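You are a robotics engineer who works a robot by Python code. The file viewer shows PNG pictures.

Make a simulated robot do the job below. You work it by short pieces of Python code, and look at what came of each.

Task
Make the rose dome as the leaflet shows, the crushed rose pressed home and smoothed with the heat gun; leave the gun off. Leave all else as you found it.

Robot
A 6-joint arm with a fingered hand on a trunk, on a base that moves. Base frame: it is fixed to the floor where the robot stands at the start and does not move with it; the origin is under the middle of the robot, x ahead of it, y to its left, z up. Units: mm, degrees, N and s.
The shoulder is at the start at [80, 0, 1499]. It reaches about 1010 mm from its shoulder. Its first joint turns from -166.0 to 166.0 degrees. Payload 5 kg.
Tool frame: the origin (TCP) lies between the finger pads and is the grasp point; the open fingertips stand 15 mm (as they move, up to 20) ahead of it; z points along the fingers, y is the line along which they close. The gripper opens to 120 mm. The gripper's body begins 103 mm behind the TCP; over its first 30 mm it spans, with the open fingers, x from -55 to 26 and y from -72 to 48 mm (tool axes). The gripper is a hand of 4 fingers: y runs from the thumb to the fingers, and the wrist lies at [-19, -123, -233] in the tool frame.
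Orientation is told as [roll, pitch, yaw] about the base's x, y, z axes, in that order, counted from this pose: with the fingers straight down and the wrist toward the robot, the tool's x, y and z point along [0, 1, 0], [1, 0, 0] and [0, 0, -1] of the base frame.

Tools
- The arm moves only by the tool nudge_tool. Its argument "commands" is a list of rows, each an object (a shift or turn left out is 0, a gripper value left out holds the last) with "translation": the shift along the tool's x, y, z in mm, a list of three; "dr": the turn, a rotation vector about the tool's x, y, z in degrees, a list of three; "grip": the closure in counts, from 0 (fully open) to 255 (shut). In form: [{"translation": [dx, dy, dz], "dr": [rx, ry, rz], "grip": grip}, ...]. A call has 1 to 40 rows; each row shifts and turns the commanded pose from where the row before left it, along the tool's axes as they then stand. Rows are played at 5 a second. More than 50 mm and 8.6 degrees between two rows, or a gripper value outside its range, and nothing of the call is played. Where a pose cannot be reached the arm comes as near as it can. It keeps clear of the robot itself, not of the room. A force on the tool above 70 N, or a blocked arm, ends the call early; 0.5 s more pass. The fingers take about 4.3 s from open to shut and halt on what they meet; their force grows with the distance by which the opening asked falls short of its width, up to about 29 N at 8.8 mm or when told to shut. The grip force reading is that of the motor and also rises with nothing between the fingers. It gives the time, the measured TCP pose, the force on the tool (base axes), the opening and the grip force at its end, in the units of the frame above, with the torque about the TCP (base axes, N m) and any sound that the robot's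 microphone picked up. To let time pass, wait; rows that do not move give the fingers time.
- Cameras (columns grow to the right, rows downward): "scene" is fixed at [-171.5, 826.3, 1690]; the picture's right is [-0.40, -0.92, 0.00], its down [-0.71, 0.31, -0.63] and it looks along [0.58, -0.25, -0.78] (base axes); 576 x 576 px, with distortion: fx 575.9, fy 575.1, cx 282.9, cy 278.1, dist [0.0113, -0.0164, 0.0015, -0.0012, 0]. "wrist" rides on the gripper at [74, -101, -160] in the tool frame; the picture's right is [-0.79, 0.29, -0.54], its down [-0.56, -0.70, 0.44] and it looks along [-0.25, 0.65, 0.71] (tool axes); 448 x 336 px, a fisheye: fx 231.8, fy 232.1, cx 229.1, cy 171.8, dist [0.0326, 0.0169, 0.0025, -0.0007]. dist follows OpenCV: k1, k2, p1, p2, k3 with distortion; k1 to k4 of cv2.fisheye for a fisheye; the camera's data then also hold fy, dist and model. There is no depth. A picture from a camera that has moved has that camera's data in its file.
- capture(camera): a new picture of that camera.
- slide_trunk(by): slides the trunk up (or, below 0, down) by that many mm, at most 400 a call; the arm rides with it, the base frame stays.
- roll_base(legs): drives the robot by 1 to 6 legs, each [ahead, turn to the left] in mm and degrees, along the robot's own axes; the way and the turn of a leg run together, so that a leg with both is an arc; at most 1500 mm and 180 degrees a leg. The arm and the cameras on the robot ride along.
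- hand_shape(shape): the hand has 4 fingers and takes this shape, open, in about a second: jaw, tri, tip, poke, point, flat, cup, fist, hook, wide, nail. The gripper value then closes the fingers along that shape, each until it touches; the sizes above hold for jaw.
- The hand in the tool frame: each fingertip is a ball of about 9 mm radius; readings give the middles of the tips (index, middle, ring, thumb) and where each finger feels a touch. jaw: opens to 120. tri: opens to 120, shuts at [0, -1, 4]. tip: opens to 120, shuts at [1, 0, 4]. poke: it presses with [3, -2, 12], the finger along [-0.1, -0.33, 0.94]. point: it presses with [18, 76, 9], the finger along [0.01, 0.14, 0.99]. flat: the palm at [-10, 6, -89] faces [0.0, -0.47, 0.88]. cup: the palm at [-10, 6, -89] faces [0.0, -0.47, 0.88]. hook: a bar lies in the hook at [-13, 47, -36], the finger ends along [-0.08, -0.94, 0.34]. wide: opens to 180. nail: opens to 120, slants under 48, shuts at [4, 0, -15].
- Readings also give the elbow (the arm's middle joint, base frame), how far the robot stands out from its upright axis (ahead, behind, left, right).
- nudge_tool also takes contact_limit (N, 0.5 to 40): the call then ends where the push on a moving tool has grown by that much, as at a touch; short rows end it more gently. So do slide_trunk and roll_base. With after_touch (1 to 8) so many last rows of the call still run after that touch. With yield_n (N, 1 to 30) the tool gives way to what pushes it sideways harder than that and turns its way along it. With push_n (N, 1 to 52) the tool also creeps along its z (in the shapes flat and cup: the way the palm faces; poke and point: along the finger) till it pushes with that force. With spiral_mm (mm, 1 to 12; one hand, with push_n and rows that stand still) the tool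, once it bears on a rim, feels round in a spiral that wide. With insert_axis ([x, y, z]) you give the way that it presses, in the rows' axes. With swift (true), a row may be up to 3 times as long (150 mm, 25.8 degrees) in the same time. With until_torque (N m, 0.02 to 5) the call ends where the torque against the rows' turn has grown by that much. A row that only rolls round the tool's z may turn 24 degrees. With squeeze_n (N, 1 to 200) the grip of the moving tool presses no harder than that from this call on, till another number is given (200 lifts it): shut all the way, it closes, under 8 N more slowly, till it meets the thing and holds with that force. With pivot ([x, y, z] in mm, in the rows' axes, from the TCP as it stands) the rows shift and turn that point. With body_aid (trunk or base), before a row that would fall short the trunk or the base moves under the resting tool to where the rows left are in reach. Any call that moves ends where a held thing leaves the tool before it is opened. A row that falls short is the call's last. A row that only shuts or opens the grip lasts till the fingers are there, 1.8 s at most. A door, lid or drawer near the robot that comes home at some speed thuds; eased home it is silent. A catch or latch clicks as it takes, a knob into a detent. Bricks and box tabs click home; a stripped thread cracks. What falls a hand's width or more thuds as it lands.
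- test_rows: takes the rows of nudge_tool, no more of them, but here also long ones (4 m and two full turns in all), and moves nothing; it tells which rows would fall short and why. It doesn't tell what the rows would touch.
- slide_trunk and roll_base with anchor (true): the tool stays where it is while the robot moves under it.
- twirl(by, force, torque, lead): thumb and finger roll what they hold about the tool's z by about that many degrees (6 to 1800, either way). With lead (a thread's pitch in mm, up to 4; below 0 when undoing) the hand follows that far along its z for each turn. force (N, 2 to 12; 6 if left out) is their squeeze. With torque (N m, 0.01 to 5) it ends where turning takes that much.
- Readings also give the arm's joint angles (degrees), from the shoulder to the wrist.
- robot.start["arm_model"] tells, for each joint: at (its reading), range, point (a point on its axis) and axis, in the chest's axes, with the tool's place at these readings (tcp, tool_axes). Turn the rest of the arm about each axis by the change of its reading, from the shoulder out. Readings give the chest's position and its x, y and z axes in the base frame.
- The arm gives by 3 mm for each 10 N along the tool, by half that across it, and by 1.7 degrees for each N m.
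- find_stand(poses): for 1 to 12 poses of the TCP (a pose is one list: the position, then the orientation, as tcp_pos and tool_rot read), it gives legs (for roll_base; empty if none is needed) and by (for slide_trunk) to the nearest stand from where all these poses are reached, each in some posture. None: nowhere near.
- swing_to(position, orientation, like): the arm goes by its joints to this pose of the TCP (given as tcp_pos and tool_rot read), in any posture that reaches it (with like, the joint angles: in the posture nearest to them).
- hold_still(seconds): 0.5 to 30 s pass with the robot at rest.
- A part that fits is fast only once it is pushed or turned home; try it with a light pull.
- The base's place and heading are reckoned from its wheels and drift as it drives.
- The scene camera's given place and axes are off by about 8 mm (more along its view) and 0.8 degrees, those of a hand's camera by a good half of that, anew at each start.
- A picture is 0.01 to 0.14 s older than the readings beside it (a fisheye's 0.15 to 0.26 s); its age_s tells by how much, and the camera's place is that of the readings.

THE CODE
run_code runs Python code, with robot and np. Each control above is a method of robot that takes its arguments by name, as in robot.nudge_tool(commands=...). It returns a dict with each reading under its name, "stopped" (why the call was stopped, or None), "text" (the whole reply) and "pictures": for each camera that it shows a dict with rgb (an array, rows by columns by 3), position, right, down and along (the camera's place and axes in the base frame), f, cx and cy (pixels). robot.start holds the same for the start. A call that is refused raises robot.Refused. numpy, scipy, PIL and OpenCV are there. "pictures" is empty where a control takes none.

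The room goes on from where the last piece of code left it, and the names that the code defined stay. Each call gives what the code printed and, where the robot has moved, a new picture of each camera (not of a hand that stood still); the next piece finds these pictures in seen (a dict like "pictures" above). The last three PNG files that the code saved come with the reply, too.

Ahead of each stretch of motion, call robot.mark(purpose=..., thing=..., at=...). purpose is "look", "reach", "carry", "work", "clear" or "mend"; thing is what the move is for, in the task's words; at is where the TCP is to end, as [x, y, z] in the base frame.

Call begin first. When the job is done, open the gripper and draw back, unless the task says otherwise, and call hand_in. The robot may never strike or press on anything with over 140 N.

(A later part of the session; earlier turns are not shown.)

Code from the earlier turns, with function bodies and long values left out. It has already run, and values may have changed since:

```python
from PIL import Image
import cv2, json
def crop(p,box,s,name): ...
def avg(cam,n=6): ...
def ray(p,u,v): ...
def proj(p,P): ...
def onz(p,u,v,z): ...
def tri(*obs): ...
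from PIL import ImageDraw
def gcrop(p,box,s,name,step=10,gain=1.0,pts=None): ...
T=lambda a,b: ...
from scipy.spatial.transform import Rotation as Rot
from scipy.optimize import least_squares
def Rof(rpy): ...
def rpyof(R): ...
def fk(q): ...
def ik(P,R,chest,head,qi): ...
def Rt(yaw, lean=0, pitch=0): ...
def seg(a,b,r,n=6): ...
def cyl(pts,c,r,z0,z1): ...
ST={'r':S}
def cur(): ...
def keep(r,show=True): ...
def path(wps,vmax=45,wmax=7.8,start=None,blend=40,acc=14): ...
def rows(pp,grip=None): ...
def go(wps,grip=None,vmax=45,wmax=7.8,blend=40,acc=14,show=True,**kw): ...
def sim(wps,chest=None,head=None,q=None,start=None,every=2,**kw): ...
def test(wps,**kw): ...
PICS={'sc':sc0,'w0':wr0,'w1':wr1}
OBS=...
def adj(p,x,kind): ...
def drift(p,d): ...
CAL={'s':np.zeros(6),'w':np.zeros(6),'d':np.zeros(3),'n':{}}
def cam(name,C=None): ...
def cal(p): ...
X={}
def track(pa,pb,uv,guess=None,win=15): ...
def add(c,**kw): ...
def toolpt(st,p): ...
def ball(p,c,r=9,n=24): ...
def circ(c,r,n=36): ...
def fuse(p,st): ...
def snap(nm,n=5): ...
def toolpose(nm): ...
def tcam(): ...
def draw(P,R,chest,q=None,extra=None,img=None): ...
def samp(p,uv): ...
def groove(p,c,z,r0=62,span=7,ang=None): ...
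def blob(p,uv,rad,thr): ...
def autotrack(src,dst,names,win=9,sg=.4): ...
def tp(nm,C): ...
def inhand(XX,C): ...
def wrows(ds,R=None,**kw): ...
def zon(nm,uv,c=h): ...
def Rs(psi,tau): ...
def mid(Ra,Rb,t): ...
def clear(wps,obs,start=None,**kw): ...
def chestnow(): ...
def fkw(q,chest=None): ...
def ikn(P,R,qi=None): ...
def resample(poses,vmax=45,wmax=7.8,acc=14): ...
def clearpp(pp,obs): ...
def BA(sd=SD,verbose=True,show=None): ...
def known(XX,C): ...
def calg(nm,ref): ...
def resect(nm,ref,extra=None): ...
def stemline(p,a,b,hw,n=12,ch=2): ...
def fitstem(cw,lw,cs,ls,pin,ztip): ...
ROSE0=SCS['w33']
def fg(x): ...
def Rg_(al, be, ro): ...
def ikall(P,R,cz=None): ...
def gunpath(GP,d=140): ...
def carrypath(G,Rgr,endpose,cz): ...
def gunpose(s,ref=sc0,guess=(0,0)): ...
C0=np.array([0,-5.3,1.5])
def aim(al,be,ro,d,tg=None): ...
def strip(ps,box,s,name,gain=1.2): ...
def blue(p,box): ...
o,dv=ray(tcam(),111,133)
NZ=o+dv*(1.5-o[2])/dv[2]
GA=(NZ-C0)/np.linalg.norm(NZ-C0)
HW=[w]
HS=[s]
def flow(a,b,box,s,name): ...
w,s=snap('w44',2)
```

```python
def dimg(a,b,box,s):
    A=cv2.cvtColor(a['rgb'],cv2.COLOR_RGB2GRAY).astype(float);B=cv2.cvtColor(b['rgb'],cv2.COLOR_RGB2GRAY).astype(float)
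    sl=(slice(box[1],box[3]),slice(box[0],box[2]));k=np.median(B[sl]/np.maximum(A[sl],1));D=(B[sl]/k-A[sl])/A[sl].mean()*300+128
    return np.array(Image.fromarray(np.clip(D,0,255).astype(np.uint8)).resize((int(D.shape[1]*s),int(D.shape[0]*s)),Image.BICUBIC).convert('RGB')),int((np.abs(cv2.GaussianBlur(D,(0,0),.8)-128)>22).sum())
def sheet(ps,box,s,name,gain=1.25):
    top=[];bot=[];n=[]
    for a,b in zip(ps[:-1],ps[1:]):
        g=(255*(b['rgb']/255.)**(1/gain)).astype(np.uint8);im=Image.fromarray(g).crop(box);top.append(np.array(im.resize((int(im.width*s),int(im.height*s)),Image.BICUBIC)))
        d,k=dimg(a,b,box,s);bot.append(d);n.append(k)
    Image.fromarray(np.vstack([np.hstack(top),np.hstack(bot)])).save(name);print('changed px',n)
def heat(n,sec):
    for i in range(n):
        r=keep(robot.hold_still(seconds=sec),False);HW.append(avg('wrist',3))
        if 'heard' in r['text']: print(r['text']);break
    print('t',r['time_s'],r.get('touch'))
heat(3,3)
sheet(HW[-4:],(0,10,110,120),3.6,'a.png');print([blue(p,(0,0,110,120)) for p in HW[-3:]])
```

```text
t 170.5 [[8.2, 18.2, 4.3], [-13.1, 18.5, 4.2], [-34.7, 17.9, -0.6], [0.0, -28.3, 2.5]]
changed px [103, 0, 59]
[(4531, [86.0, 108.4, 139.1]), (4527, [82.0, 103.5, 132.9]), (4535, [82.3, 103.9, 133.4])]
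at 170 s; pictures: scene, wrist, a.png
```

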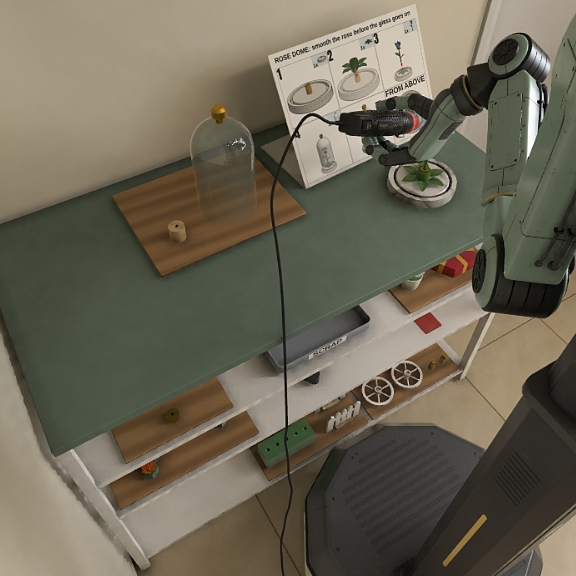

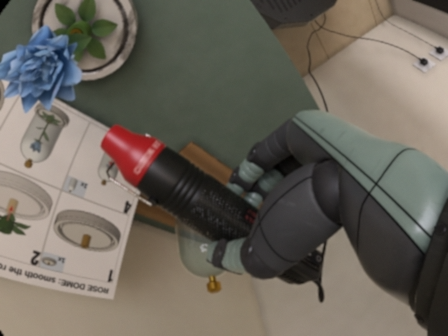

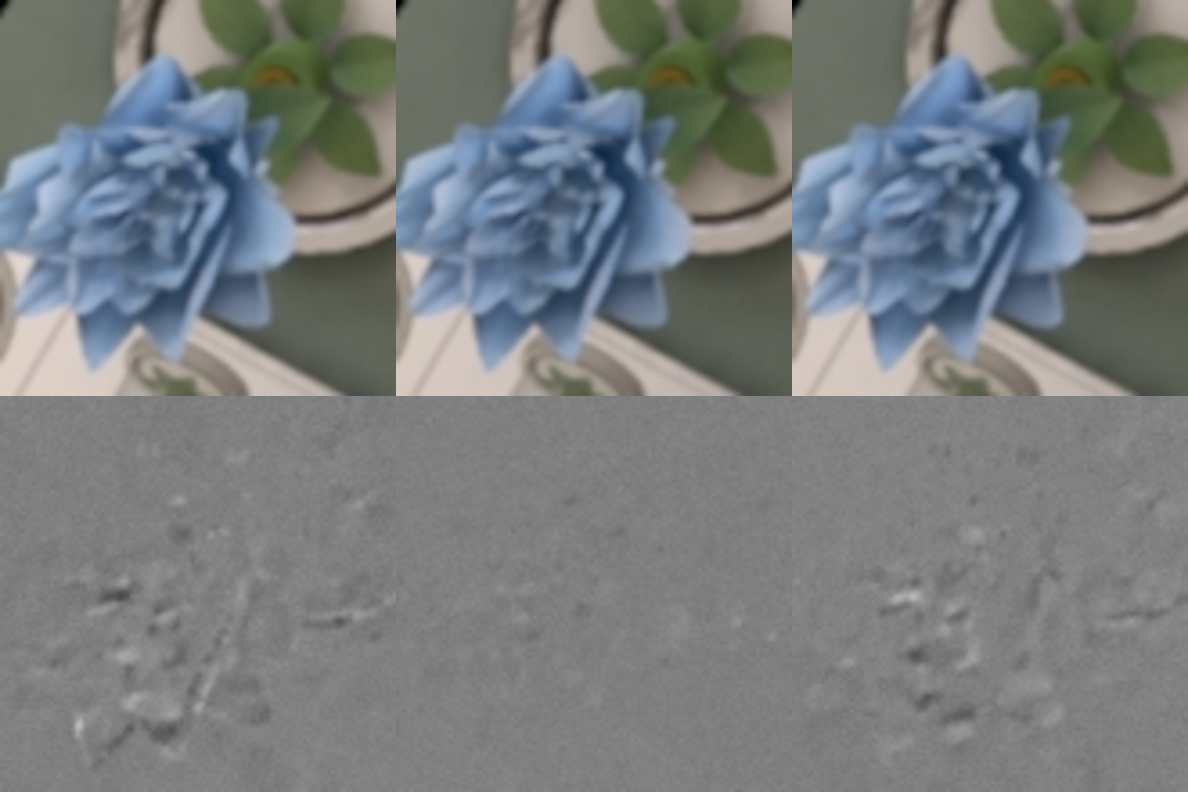

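```python
TB=X['tube']
add('w43',tube=(75.5,32,1.5),d4=(84,170,3))
def cylpts(c): return np.vstack([circ([*TB[:2],z],r_,12) for z,r_ in ((960,45),)]+[[*TB[:2],z] for z in (848,940,960,980)])
def lab(nm,c,box,s,name,p=None):
    gcrop(p or PICS[nm],box,s,name,step=10,gain=1.3,pts=proj(c,cylpts(0)))
    im=Image.open(name);d=ImageDraw.Draw(im)
    for k,(u,v) in enumerate(proj(c,circ([*TB[:2],960],45,12))): d.text(((u-box[0]+.5)*s+3,(v-box[1]+.5)*s),str(k*30),fill='red')
    im.save(name)
for n in ('tube','d4'): OBS[n].pop('w43')
lab('w42',cal(PICS['w42']),(0,10,110,120),9,'a.png')
lab('w33',calg('w33','w21'),(115,150,215,250),10,'b.png')
lab('sc',cam('sc'),(410,100,460,150),18,'c.png',ROSE0)
```

```text
at 170 s; pictures: a.png, b.png, c.png
```

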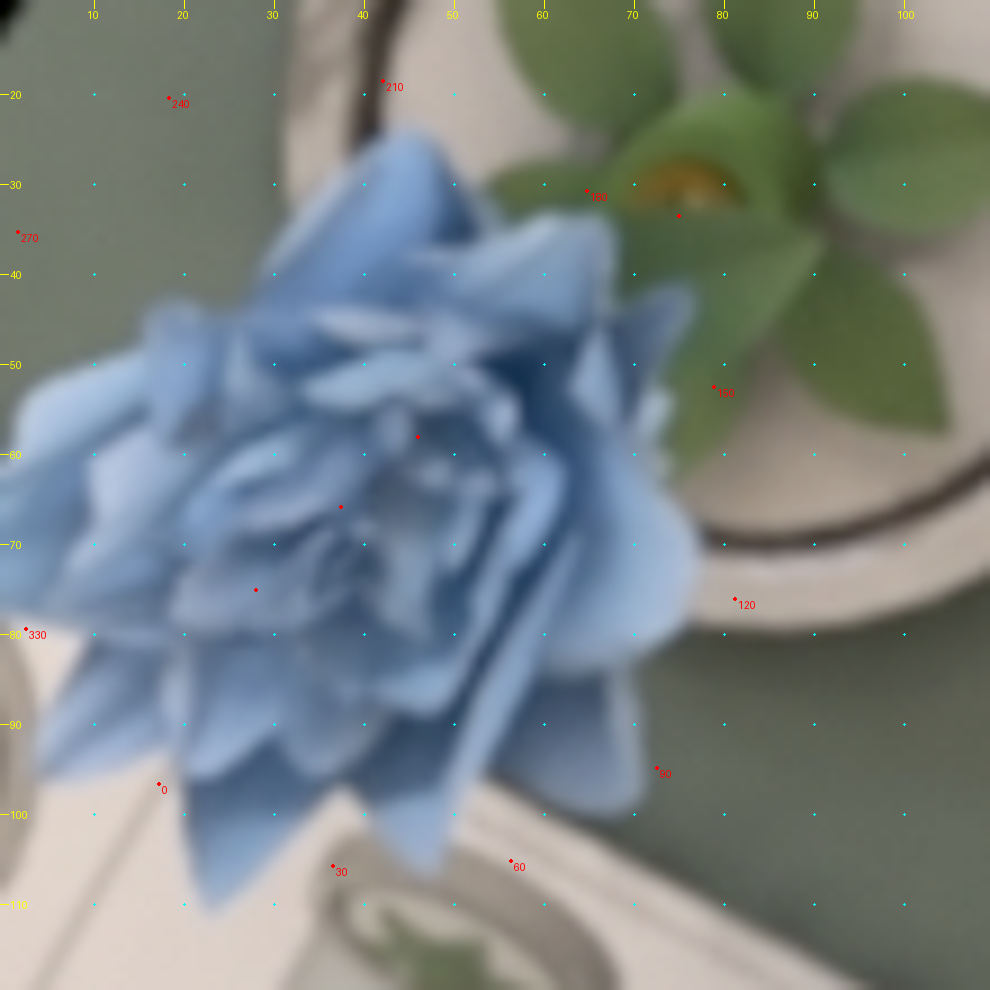

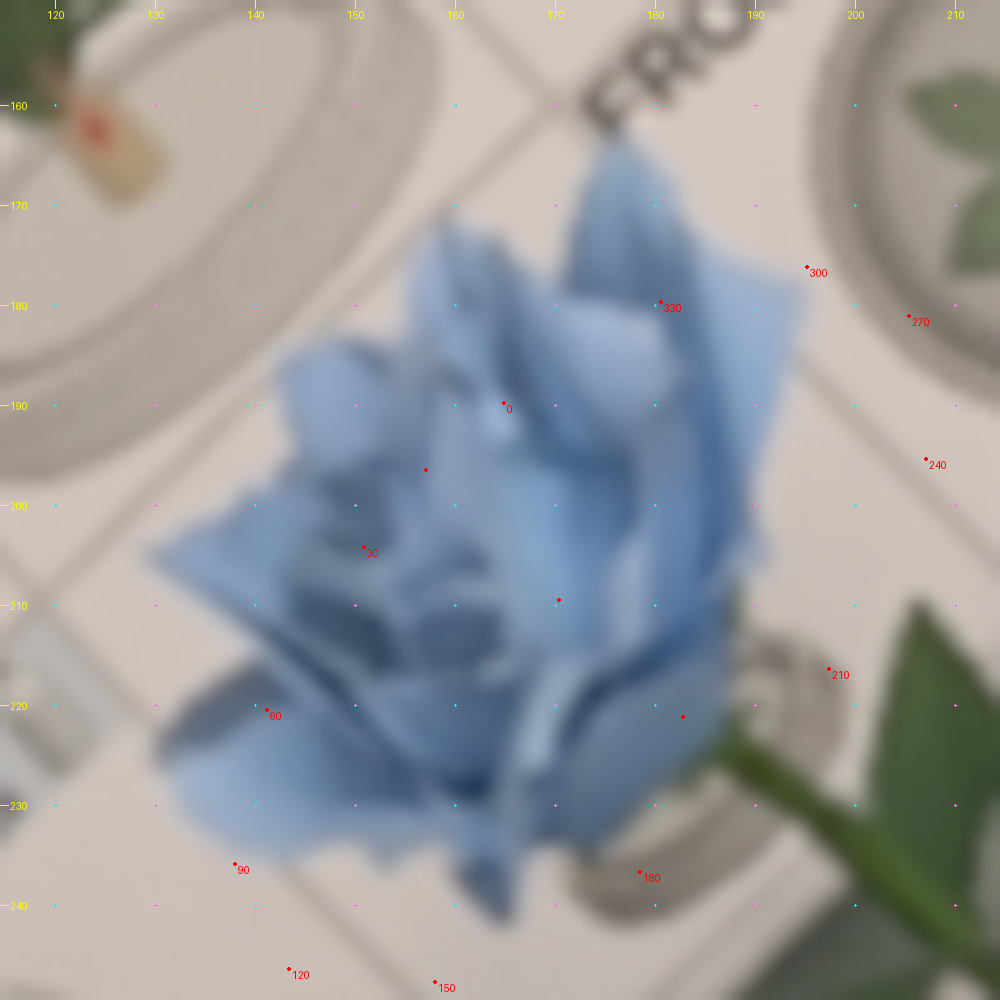

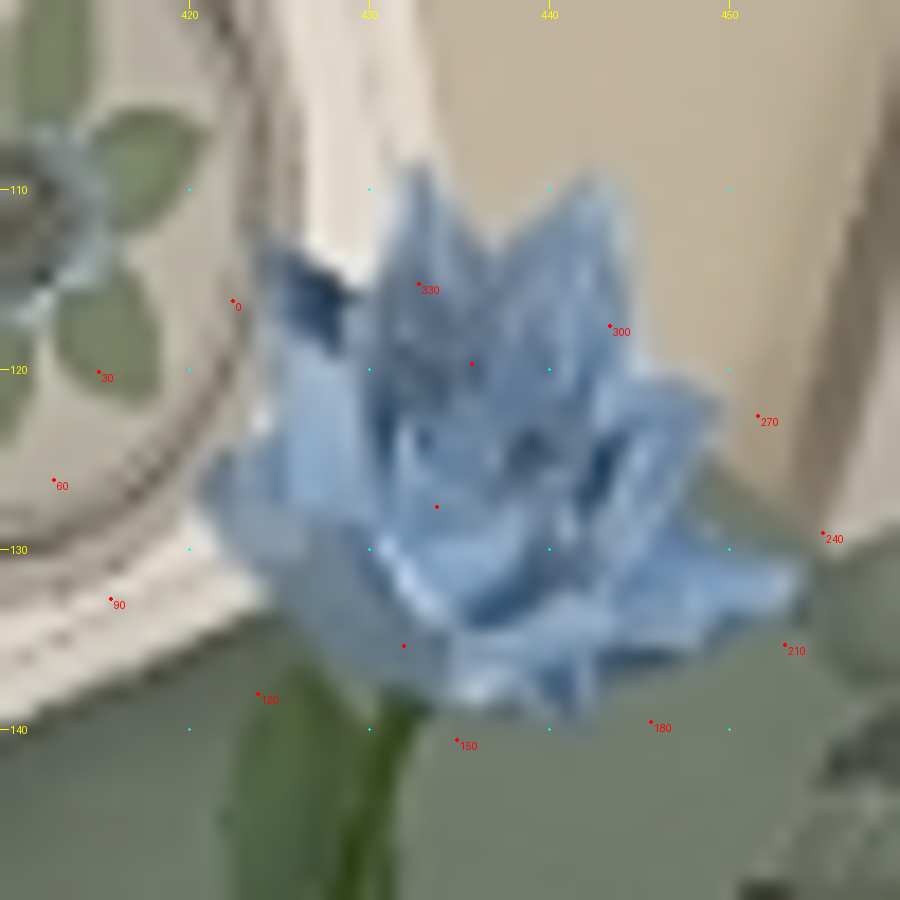

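```python
r=go([aim(-70,30,75,85)],vmax=5,acc=3)
HW=[avg('wrist',2)]
heat(3,1.5)
sheet(HW,(0,20,115,135),3.5,'a.png');print([blue(p,(0,0,120,140)) for p in HW])
```

```text
time_s: 171.8 | tcp_pos: [551.2, 297.4, 1068.3] | tool_rot: [-63.3, 60.3, 141.2] | force: [-0.2, 0.0, -2.5] | wrist_torque: [-0.07, -0.03, 0.05] | finger_gap: 33.3 | grip_force: 26.4 | shape: jaw | fingertips: [[7.9, 23.7, 4.7], [-13.9, 24.5, 5.5], [-35.0, 24.7, 0.5], [1.3, -33.9, 3.3]] | touch: [[7.6, 17.8, 3.6], [-12.8, 18.1, 4.2], [-35.4, 17.0, -0.2], [-0.1, -28.2, 2.2]] | joint angles: [42.3, -8.8, 0.0, 122.0, 47.0, -103.3, 148.0] | joints allow a turn about the tool's z of: [30.0, -30.0] | robot x, y, heading: [66.5, 341.6, 6.4] | chest position: [67.6, 337.5, 1545.5] | stopped: None
t 176.4 [[7.7, 18.3, 4.1], [-14.6, 17.6, 2.8], [-34.9, 17.7, -1.6], [1.0, -28.1, 2.1]]
changed px [1584, 0, 45]
[(4823, [85.7, 108.2, 138.8]), (4820, [82.1, 103.7, 133.2]), (4818, [83.5, 105.3, 135.0]), (4824, [86.4, 108.9, 139.7])]
at 176 s; pictures: scene, wrist, a.png
```

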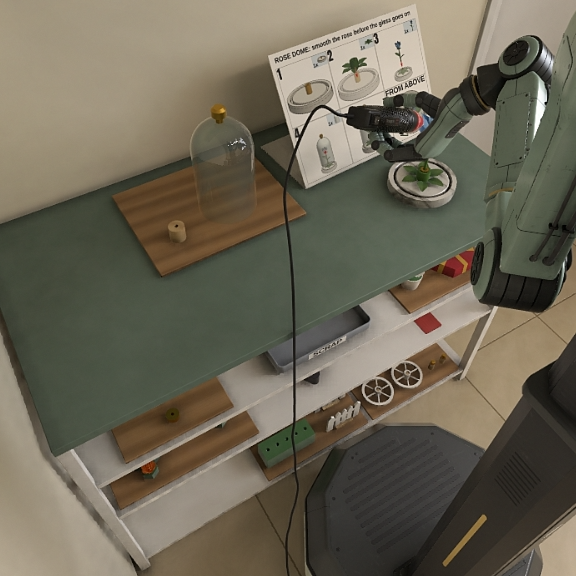

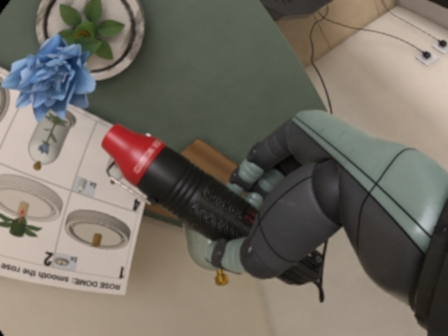

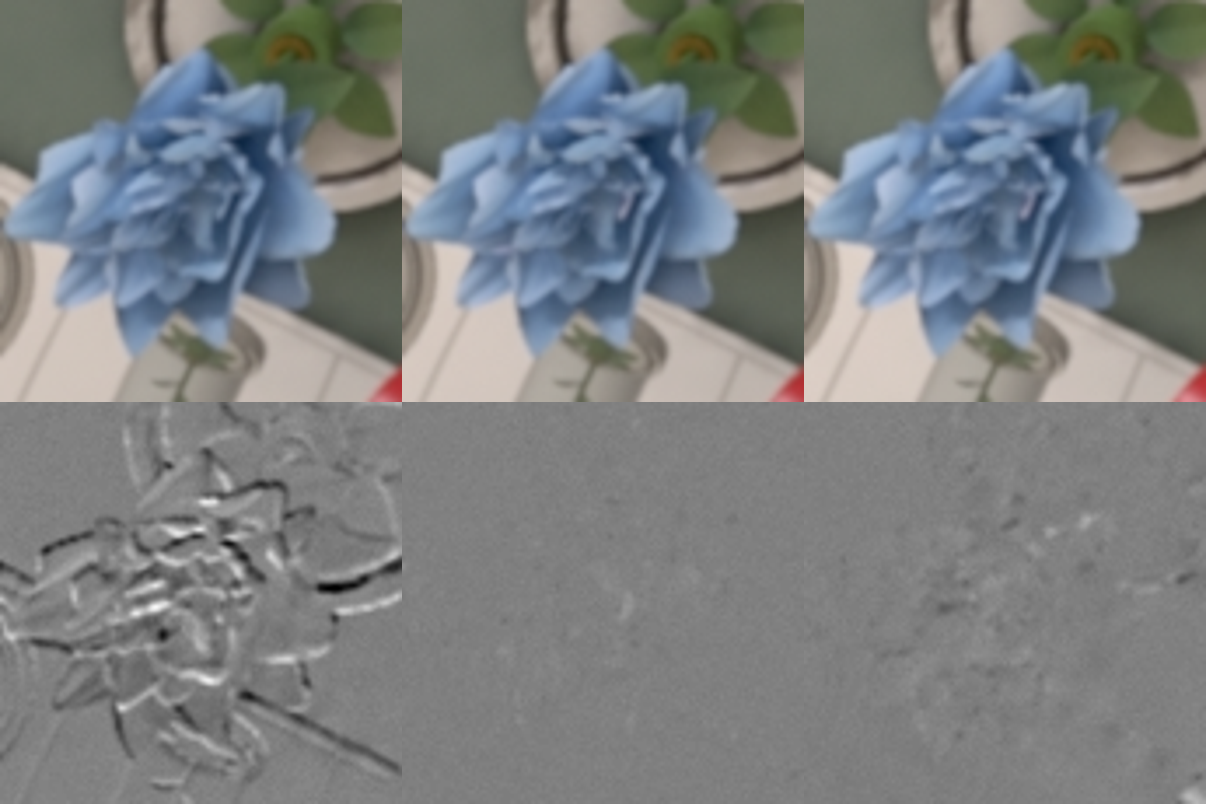

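```python
def norm(p):
    a=p['rgb'].astype(float);ref=a[150:175,5:25].mean((0,1));ref=np.median(a[5:40,170:230].reshape(-1,3),0);return {'rgb':np.clip(a/ref*np.array([95,102,90]),0,255).astype(np.uint8)}
strip([norm(p) for p in HW],(48,60,80,95),9,'a.png',gain=1)
for p in HW:
    a=norm(p)['rgb'];print(a[76:82,62:66].reshape(-1,3).max(0),a[76:82,62:66].mean((0,1)).round(),a[82:90,85:92].mean((0,1)).round())
gcrop(avg('wrist',6),(0,25,115,135),9,'b.png',step=10,gain=1.1)
strip([norm(PICS[n]) for n in('w42','w43','w44')],(35,50,67,85),11,'c.png',gain=1)
```

```text
[103 130 165] [ 75. 100. 133.] [133. 162. 201.]
[103 127 160] [ 73.  96. 129.] [131. 160. 200.]
[122 130 163] [ 87.  97. 130.] [132. 159. 200.]
[124 129 162] [ 87.  97. 128.] [132. 159. 199.]
at 176 s; pictures: a.png, b.png, c.png
```

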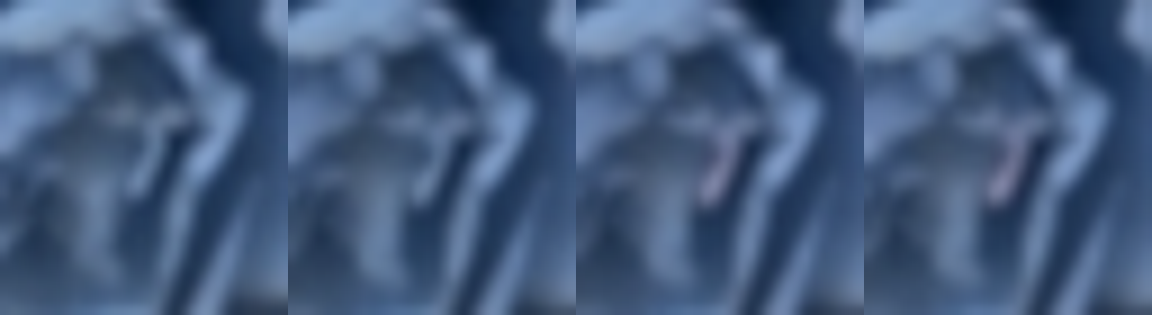

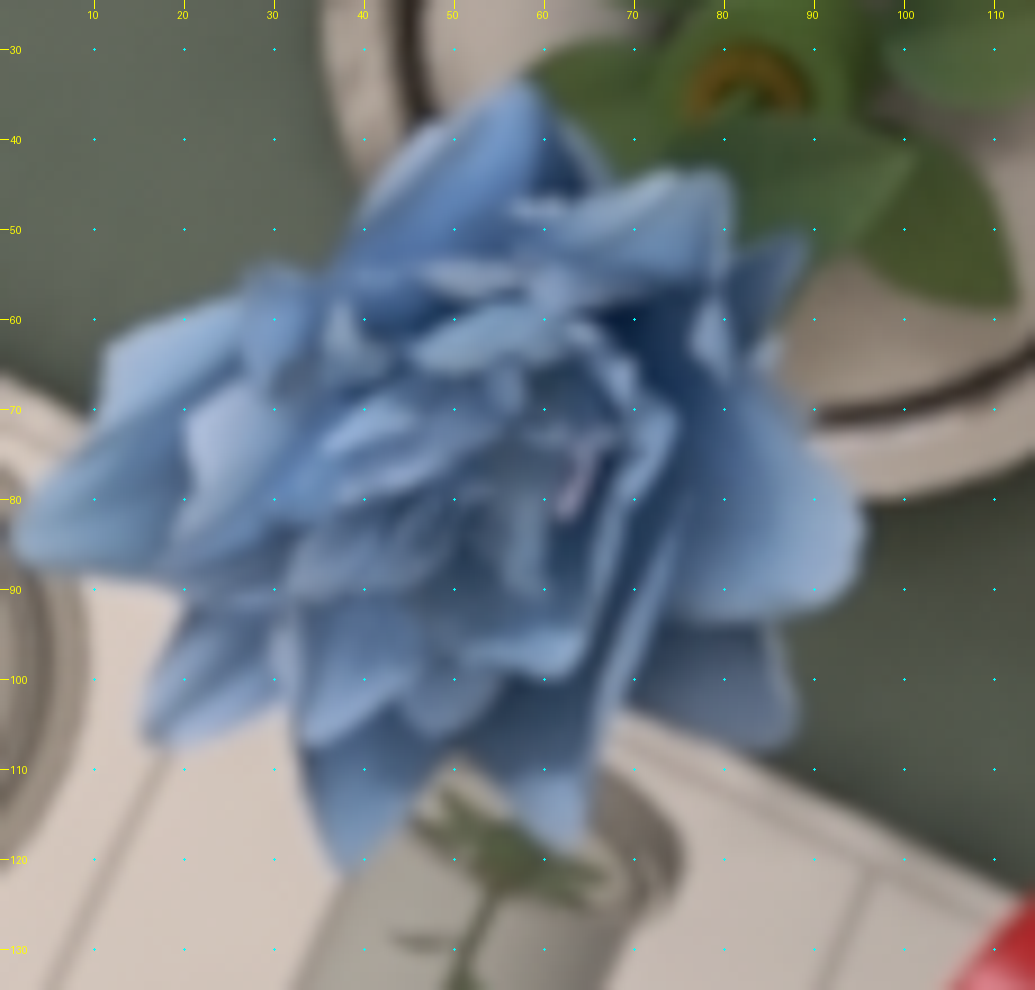

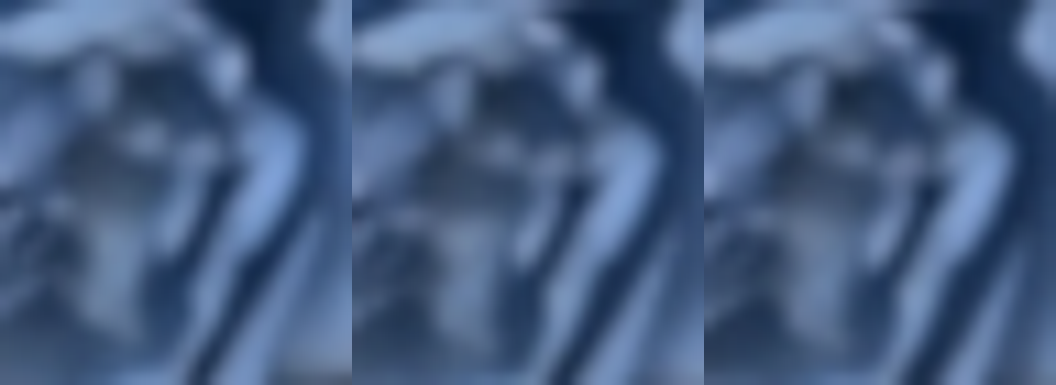

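```python
W85=HW[-1];ST85=ST['r']
r=go([aim(-70,30,75,135)],vmax=30,acc=25)
HW=[avg('wrist',2)]
heat(2,1.5)
strip([norm(p) for p in HW],(0,10,70,100),5.5,'a.png',gain=1)
gcrop(avg('wrist',6),(0,0,80,100),11,'b.png',step=10,gain=1.1)
c42=cal(PICS['w42']);c33=calg('w33','w21');cs=cam('sc')
T42=dict(A=(45,24),B=(66,34),C=(76.5,42),D=(77.5,72),E=(70,99),F=(47,107),G=(23,111),H=(4,96),I=(-7,75),J=(2,54),K=(18,44),L=(22,95),M=(35,95),N=(48,88))
T33=[(195.5,178),(176,163),(160,172),(148,184),(128.5,205),(130,225),(135,232),(165,242),(191,205),(168,225),(180,183),(142,186),(153,236)]
TS=[(454,132),(449.5,122),(442,109),(432.5,108.5),(424.5,113),(420.5,126.5),(441.5,139.5),(436,138),(425,127)]
for n,uv in T42.items():
    out=[]
    for c,L in((c33,T33),(cs,TS)):
        for u2 in L:
            p,e=tri((c42,*uv),(c,*u2));d=p-TB
            if e[0]<1.8 and np.hypot(*d[:2])<58 and 945<p[2]<1005: out.append((u2,e[0],round(np.degrees(np.arctan2(d[1],d[0]))%360),round(np.hypot(*d[:2])),round(p[2])))
    print(n,out)
```

```text
time_s: 177.3 | tcp_pos: [539.0, 337.7, 1091.6] | tool_rot: [-63.3, 59.9, 141.0] | force: [-0.2, -0.5, -3.2] | wrist_torque: [-0.09, -0.02, 0.05] | finger_gap: 33.7 | grip_force: 26.1 | shape: jaw | fingertips: [[7.9, 23.7, 4.7], [-13.9, 24.5, 5.5], [-34.9, 24.3, 2.1], [1.6, -33.4, 4.7]] | touch: [[7.9, 18.8, 3.6], [-14.5, 17.5, 2.6], [-35.6, 18.3, -1.8], [0.7, -28.0, 1.6]] | joint angles: [37.1, -12.6, 0.0, 129.8, 46.2, -102.7, 154.8] | joints allow a turn about the tool's z of: [20.0, -10.0] | robot x, y, heading: [66.5, 341.6, 6.4] | chest position: [67.7, 337.6, 1545.0] | stopped: None
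t 180.5 [[7.5, 17.0, 4.1], [-14.4, 17.8, 2.8], [-34.9, 17.9, -0.8], [0.1, -28.0, 1.5]]
A [((454, 132), 0.9, 198, 48, 976)]
B []
C [((441.5, 139.5), 0.3, 163, 51, 967)]
D []
E [((135, 232), 0.1, 86, 45, 964), ((420.5, 126.5), 0.0, 102, 45, 982)]
F [((128.5, 205), 0.9, 74, 32, 988)]
G [((142, 186), 1.2, 23, 36, 985)]
H [((432.5, 108.5), 0.5, 345, 29, 989)]
I [((442, 109), 0.3, 305, 31, 988)]
J [((195.5, 178), 1.7, 294, 40, 960), ((160, 172), 0.6, 231, 29, 1004)]
K [((449.5, 122), 0.3, 232, 28, 980)]
L [((142, 186), 0.5, 32, 12, 994)]
M []
N [((128.5, 205), 1.0, 125, 26, 998), ((420.5, 126.5), 1.4, 54, 27, 957)]
at 180 s; pictures: scene, wrist, a.png, b.png
```

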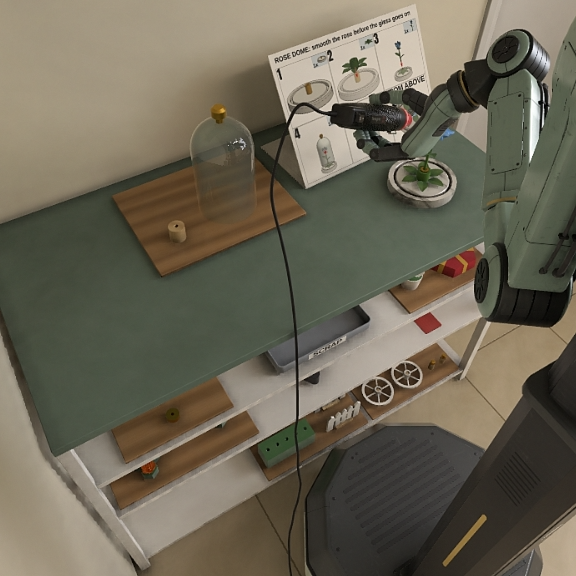

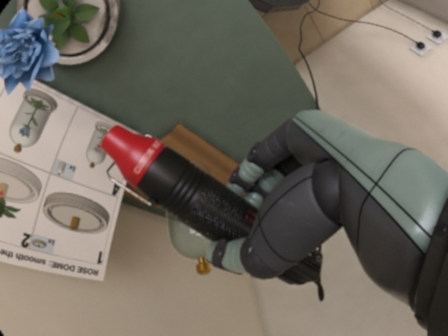

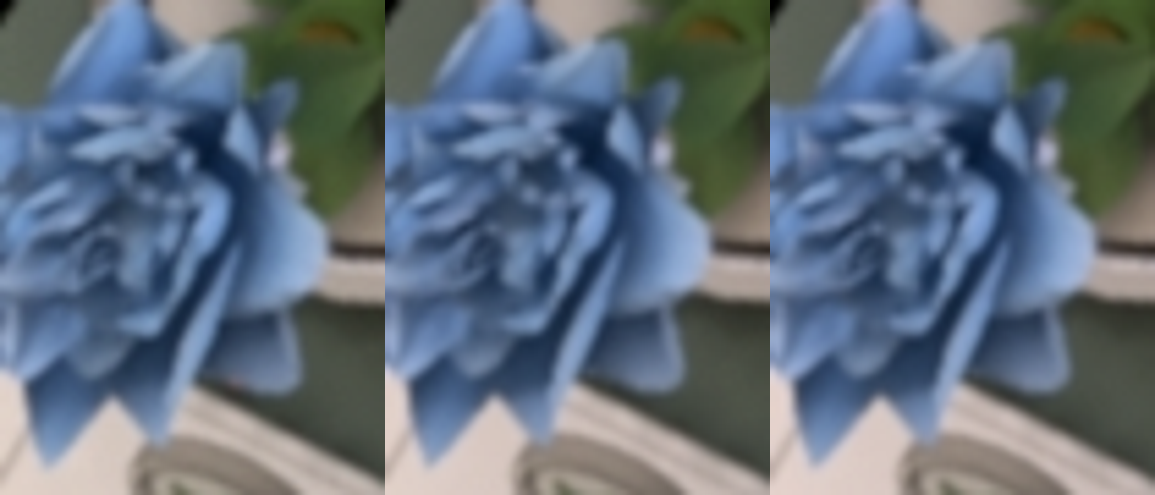

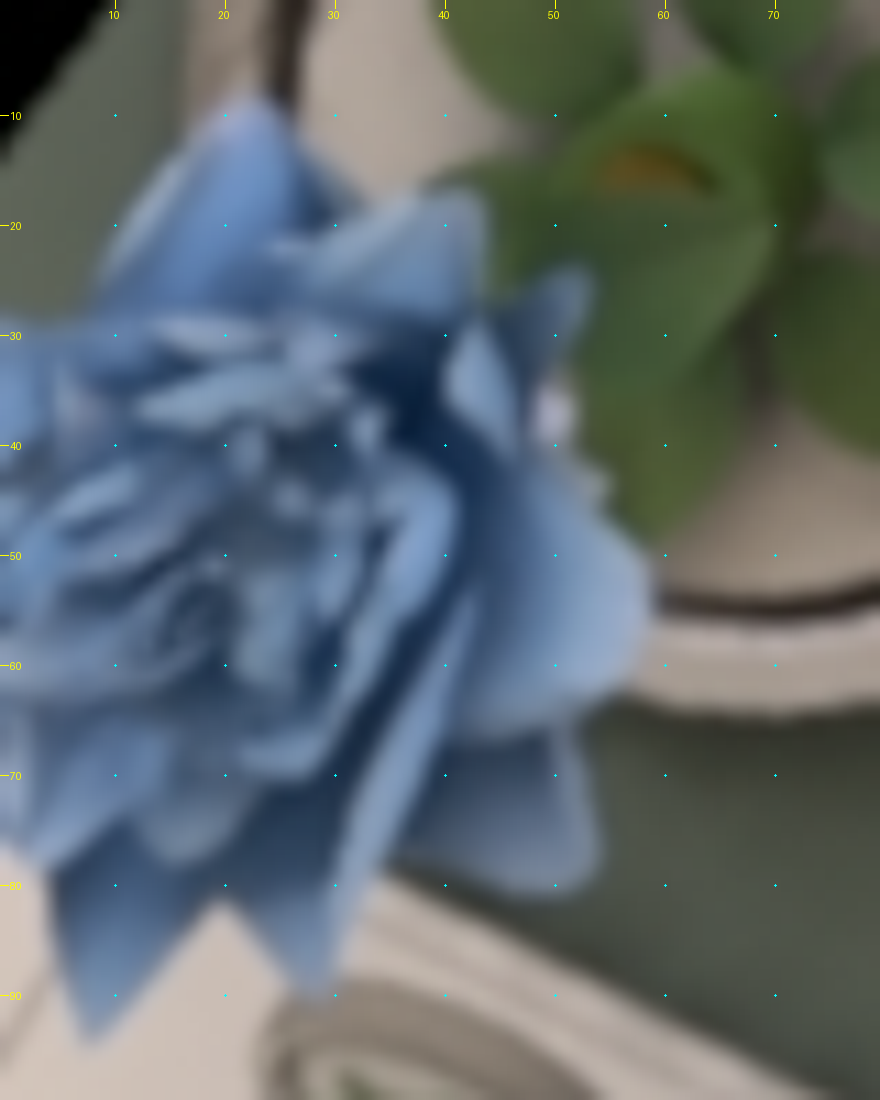

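```python
PICS['w85']=fuse(W85,ST85);w,s=snap('w45',6)
def rect(p,cref,c=None,n=400,half=62):
    c=c or cal(p);O=np.array([*TB[:2],972.]);d=O-cref['position'];d/=np.linalg.norm(d);ex=np.cross(d,[1,0,0]);ex/=np.linalg.norm(ex);ey=np.cross(d,ex)
    g=np.linspace(-half,half,n);P=O+g[None,:,None]*ex+g[:,None,None]*ey
    im=samp(p,proj(c,P.reshape(-1,3))).reshape(n,n,3);return im
ims=[rect(PICS[n],c42) for n in('w40','w42','w44','w85','w45')]
ims=[np.clip(i/np.median(i[120:280,120:280])*105,0,255).astype(np.uint8) for i in ims]
out=[]
for i in ims:
    im=Image.fromarray(i);d=ImageDraw.Draw(im)
    for r_ in (25,50):k=r_/62*200;d.ellipse([200-k,200-k,200+k,200+k],outline='yellow')
    out.append(np.array(im))
Image.fromarray(np.vstack([np.hstack(out[:3]),np.hstack(out[3:]+[out[0]*0])])).save('a.png')
gcrop(s,(400,95,470,175),12,'b.png',step=10,gain=1.3)
print(c42['position'])
```

```text
[ 474.97109773  148.4088092  1170.274077  ]
at 180 s; pictures: a.png, b.png
```

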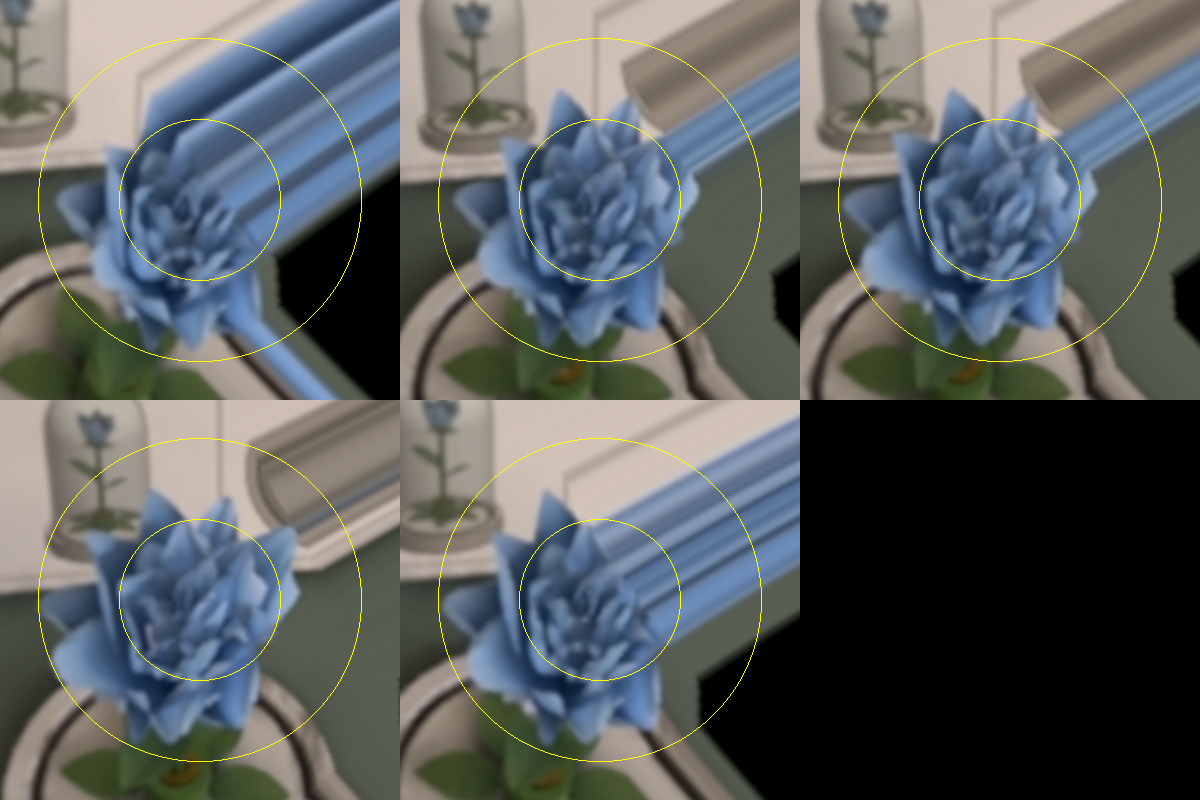

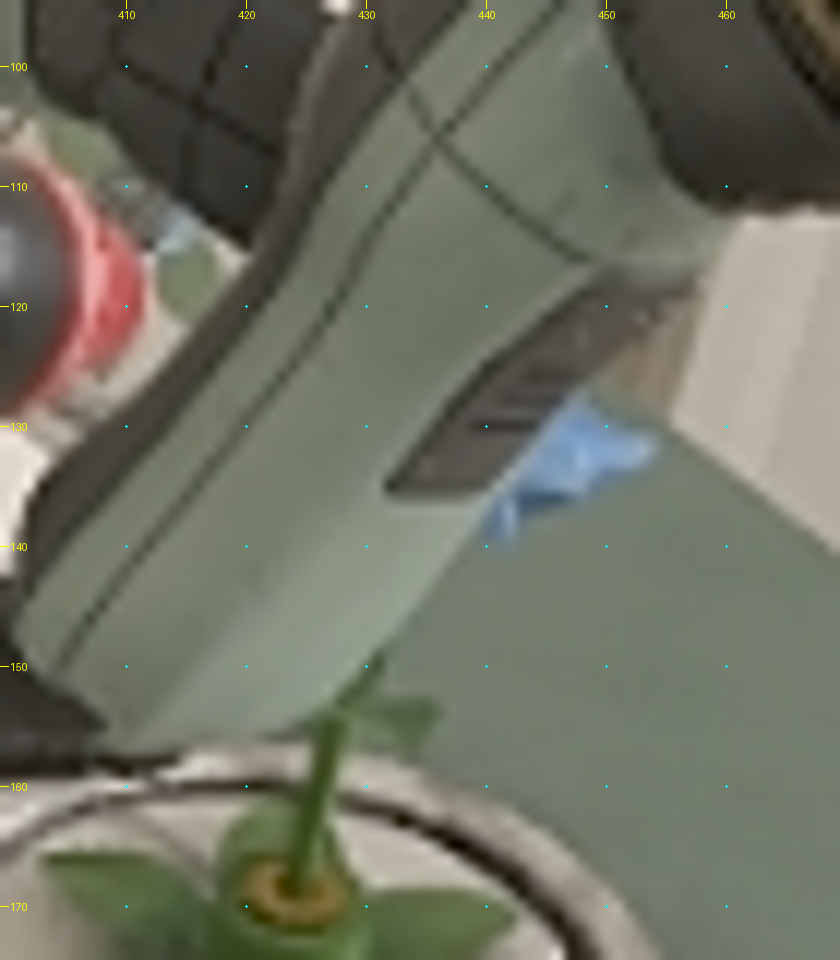

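```python
ch,hd=chestnow();qn=np.array(ST['r']['joint angles'])
for be in (45,55,65,75,85):
  for al in (-70,-50,-30,-10,10):
    best=None
    for ro in range(70,215,12):
        P,R=aim(al,be,ro,100);q,e,pts=ik(P,R,ch,hd,[50,-8,0,120,80,-100,160])
        m=min(q[1]+16,147-q[3],q[5]+115,172-q[6])
        if e<1 and (best is None or m>best[0]): best=(round(m),ro,q[[0,1,3,4,5,6]].round(),(P+R@[-125,-12,0]).round())
    print(be,al,best)
```

```text
45 -70 (6, 82, array([  49.,   -4.,  120.,   63., -109.,  161.]), array([ 531.,  358., 1214.]))
45 -50 (4, 118, array([  65.,  -12.,  109.,   84., -104.,  137.]), array([ 456.,  315., 1214.]))
45 -30 (5, 154, array([  72.,  -11.,   90.,  105., -107.,  129.]), array([ 401.,  249., 1214.]))
45 -10 (5, 190, array([  71.,  -11.,   78.,  125., -103.,  134.]), array([ 372.,  169., 1214.]))
45 10 (8, 214, array([ 73.,  -8.,  74., 133., -99., 150.]), array([ 372.,   82., 1214.]))
55 -70 (5, 94, array([  54.,   -5.,  117.,   73., -102.,  167.]), array([ 547.,  314., 1254.]))
55 -50 (9, 118, array([  64.,   -7.,  110.,   86., -105.,  153.]), array([ 486.,  279., 1253.]))
55 -30 (5, 142, array([  71.,   -5.,   97.,   98., -110.,  148.]), array([ 441.,  226., 1253.]))
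55 -10 (8, 178, array([  73.,   -8.,   88.,  113., -103.,  149.]), array([ 418.,  160., 1253.]))
55 10 (11, 202, array([  74.,   -5.,   82.,  120., -101.,  159.]), array([ 418.,   90., 1254.]))
65 -70 (2, 118, array([ 54., -14., 119.,  80., -77., 170.]), array([ 565.,  265., 1284.]))
65 -50 (7, 130, array([ 63.,  -9., 111.,  90., -93., 164.]), array([ 520.,  239., 1284.]))
65 -30 (9, 142, array([  68.,   -2.,  100.,   97., -106.,  163.]), array([ 487.,  199., 1284.]))
65 -10 (8, 178, array([ 71.,  -8.,  98., 107., -95., 163.]), array([ 470.,  151., 1284.]))
65 10 (3, 190, array([  73.,    1.,   87.,  110., -105.,  169.]), array([ 470.,   99., 1285.]))
75 -70 (3, 190, array([ -1., -11., 109.,  82.,  50., 169.]), array([ 587.,  211., 1306.]))
75 -50 (-6, 166, array([ 44., -22., 120.,  92., -38., 169.]), array([ 558.,  196., 1306.]))
75 -30 (-3, 178, array([ 56., -19., 116.,  97., -58., 170.]), array([ 538.,  171., 1306.]))
75 -10 (-3, 202, array([ 57., -19., 115., 101., -55., 172.]), array([ 527.,  142., 1306.]))
75 10 None
85 -70 (14, 202, array([  1.,  -2., 109.,  96.,  61., 158.]), array([ 608.,  154., 1317.]))
85 -50 (8, 214, array([  4.,  -8., 114., 100.,  50., 158.]), array([ 599.,  149., 1317.]))
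85 -30 (-1, 214, array([ 19., -17., 123., 129.,  19., 136.]), array([ 591.,  141., 1317.]))
85 -10 None
85 10 None
at 180 s; pictures: none, as the robot has not moved
```

```python
def resect2(p,obs,x0=None):
    P=np.array([o[0] for o in obs]);uv=np.array([o[1] for o in obs])
    r=least_squares(lambda x:np.r_[((proj(adj(p,CAL['w']+x,0),P)-uv)/.6).ravel(),x/[1.5,1.5,1.5,.4,.4,.4]],np.zeros(6),loss='soft_l1');print(r.x.round(2),r.fun[:-6].round(1))
    return adj(p,CAL['w']+r.x,0)
for n in ('w33','w42','w85'):
    print(n,{k:proj(cal(PICS[n]),X[k])[0].round(1).tolist() for k in('tube','d4','d5','r4','r2','lTL','lTR','knob','bFR','lrose')})
gcrop(PICS['w85'],(0,0,260,300),3.8,'a.png',step=20,gain=1.1,pts=proj(cal(PICS['w85']),[X[k] for k in('tube','d4','d5','r4','r2','lTL','knob','bFR')]))
gcrop(PICS['w33'],(0,50,300,336),3.8,'b.png',step=20,gain=1.1,pts=proj(cal(PICS['w33']),[X[k] for k in('tube','d4','r4','r2','lTL','lTR','lrose')]))
gcrop(PICS['w3'],(85,265,150,325),15,'c.png',step=10,gain=1.3)
```

```text
w33 {'tube': [229.4, 262.0], 'd4': [109.4, 250.6], 'd5': [150.4, 193.1], 'r4': [123.5, 265.6], 'r2': [124.4, 163.7], 'lTL': [25.2, 198.0], 'lTR': [170.7, 63.3], 'knob': [-26.9, 282.6], 'bFR': [111.4, 353.4], 'lrose': [223.3, 165.3]}
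w42 {'tube': [75.0, 33.5], 'd4': [102.6, 181.3], 'd5': [27.2, 162.3], 'r4': [109.7, 162.1], 'r2': [9.5, 207.5], 'lTL': [111.4, 297.9], 'lTR': [-137.7, 222.6], 'knob': [212.6, 285.5], 'bFR': [190.3, 140.7], 'lrose': [-28.6, 94.4]}
w85 {'tube': [81.3, 34.8], 'd4': [111.1, 180.1], 'd5': [35.6, 164.4], 'r4': [117.5, 160.7], 'r2': [20.1, 210.3], 'lTL': [122.5, 293.7], 'lTR': [-126.6, 233.0], 'knob': [219.9, 278.8], 'bFR': [196.8, 137.5], 'lrose': [-24.4, 97.9]}
at 180 s; pictures: a.png, b.png, c.png
```

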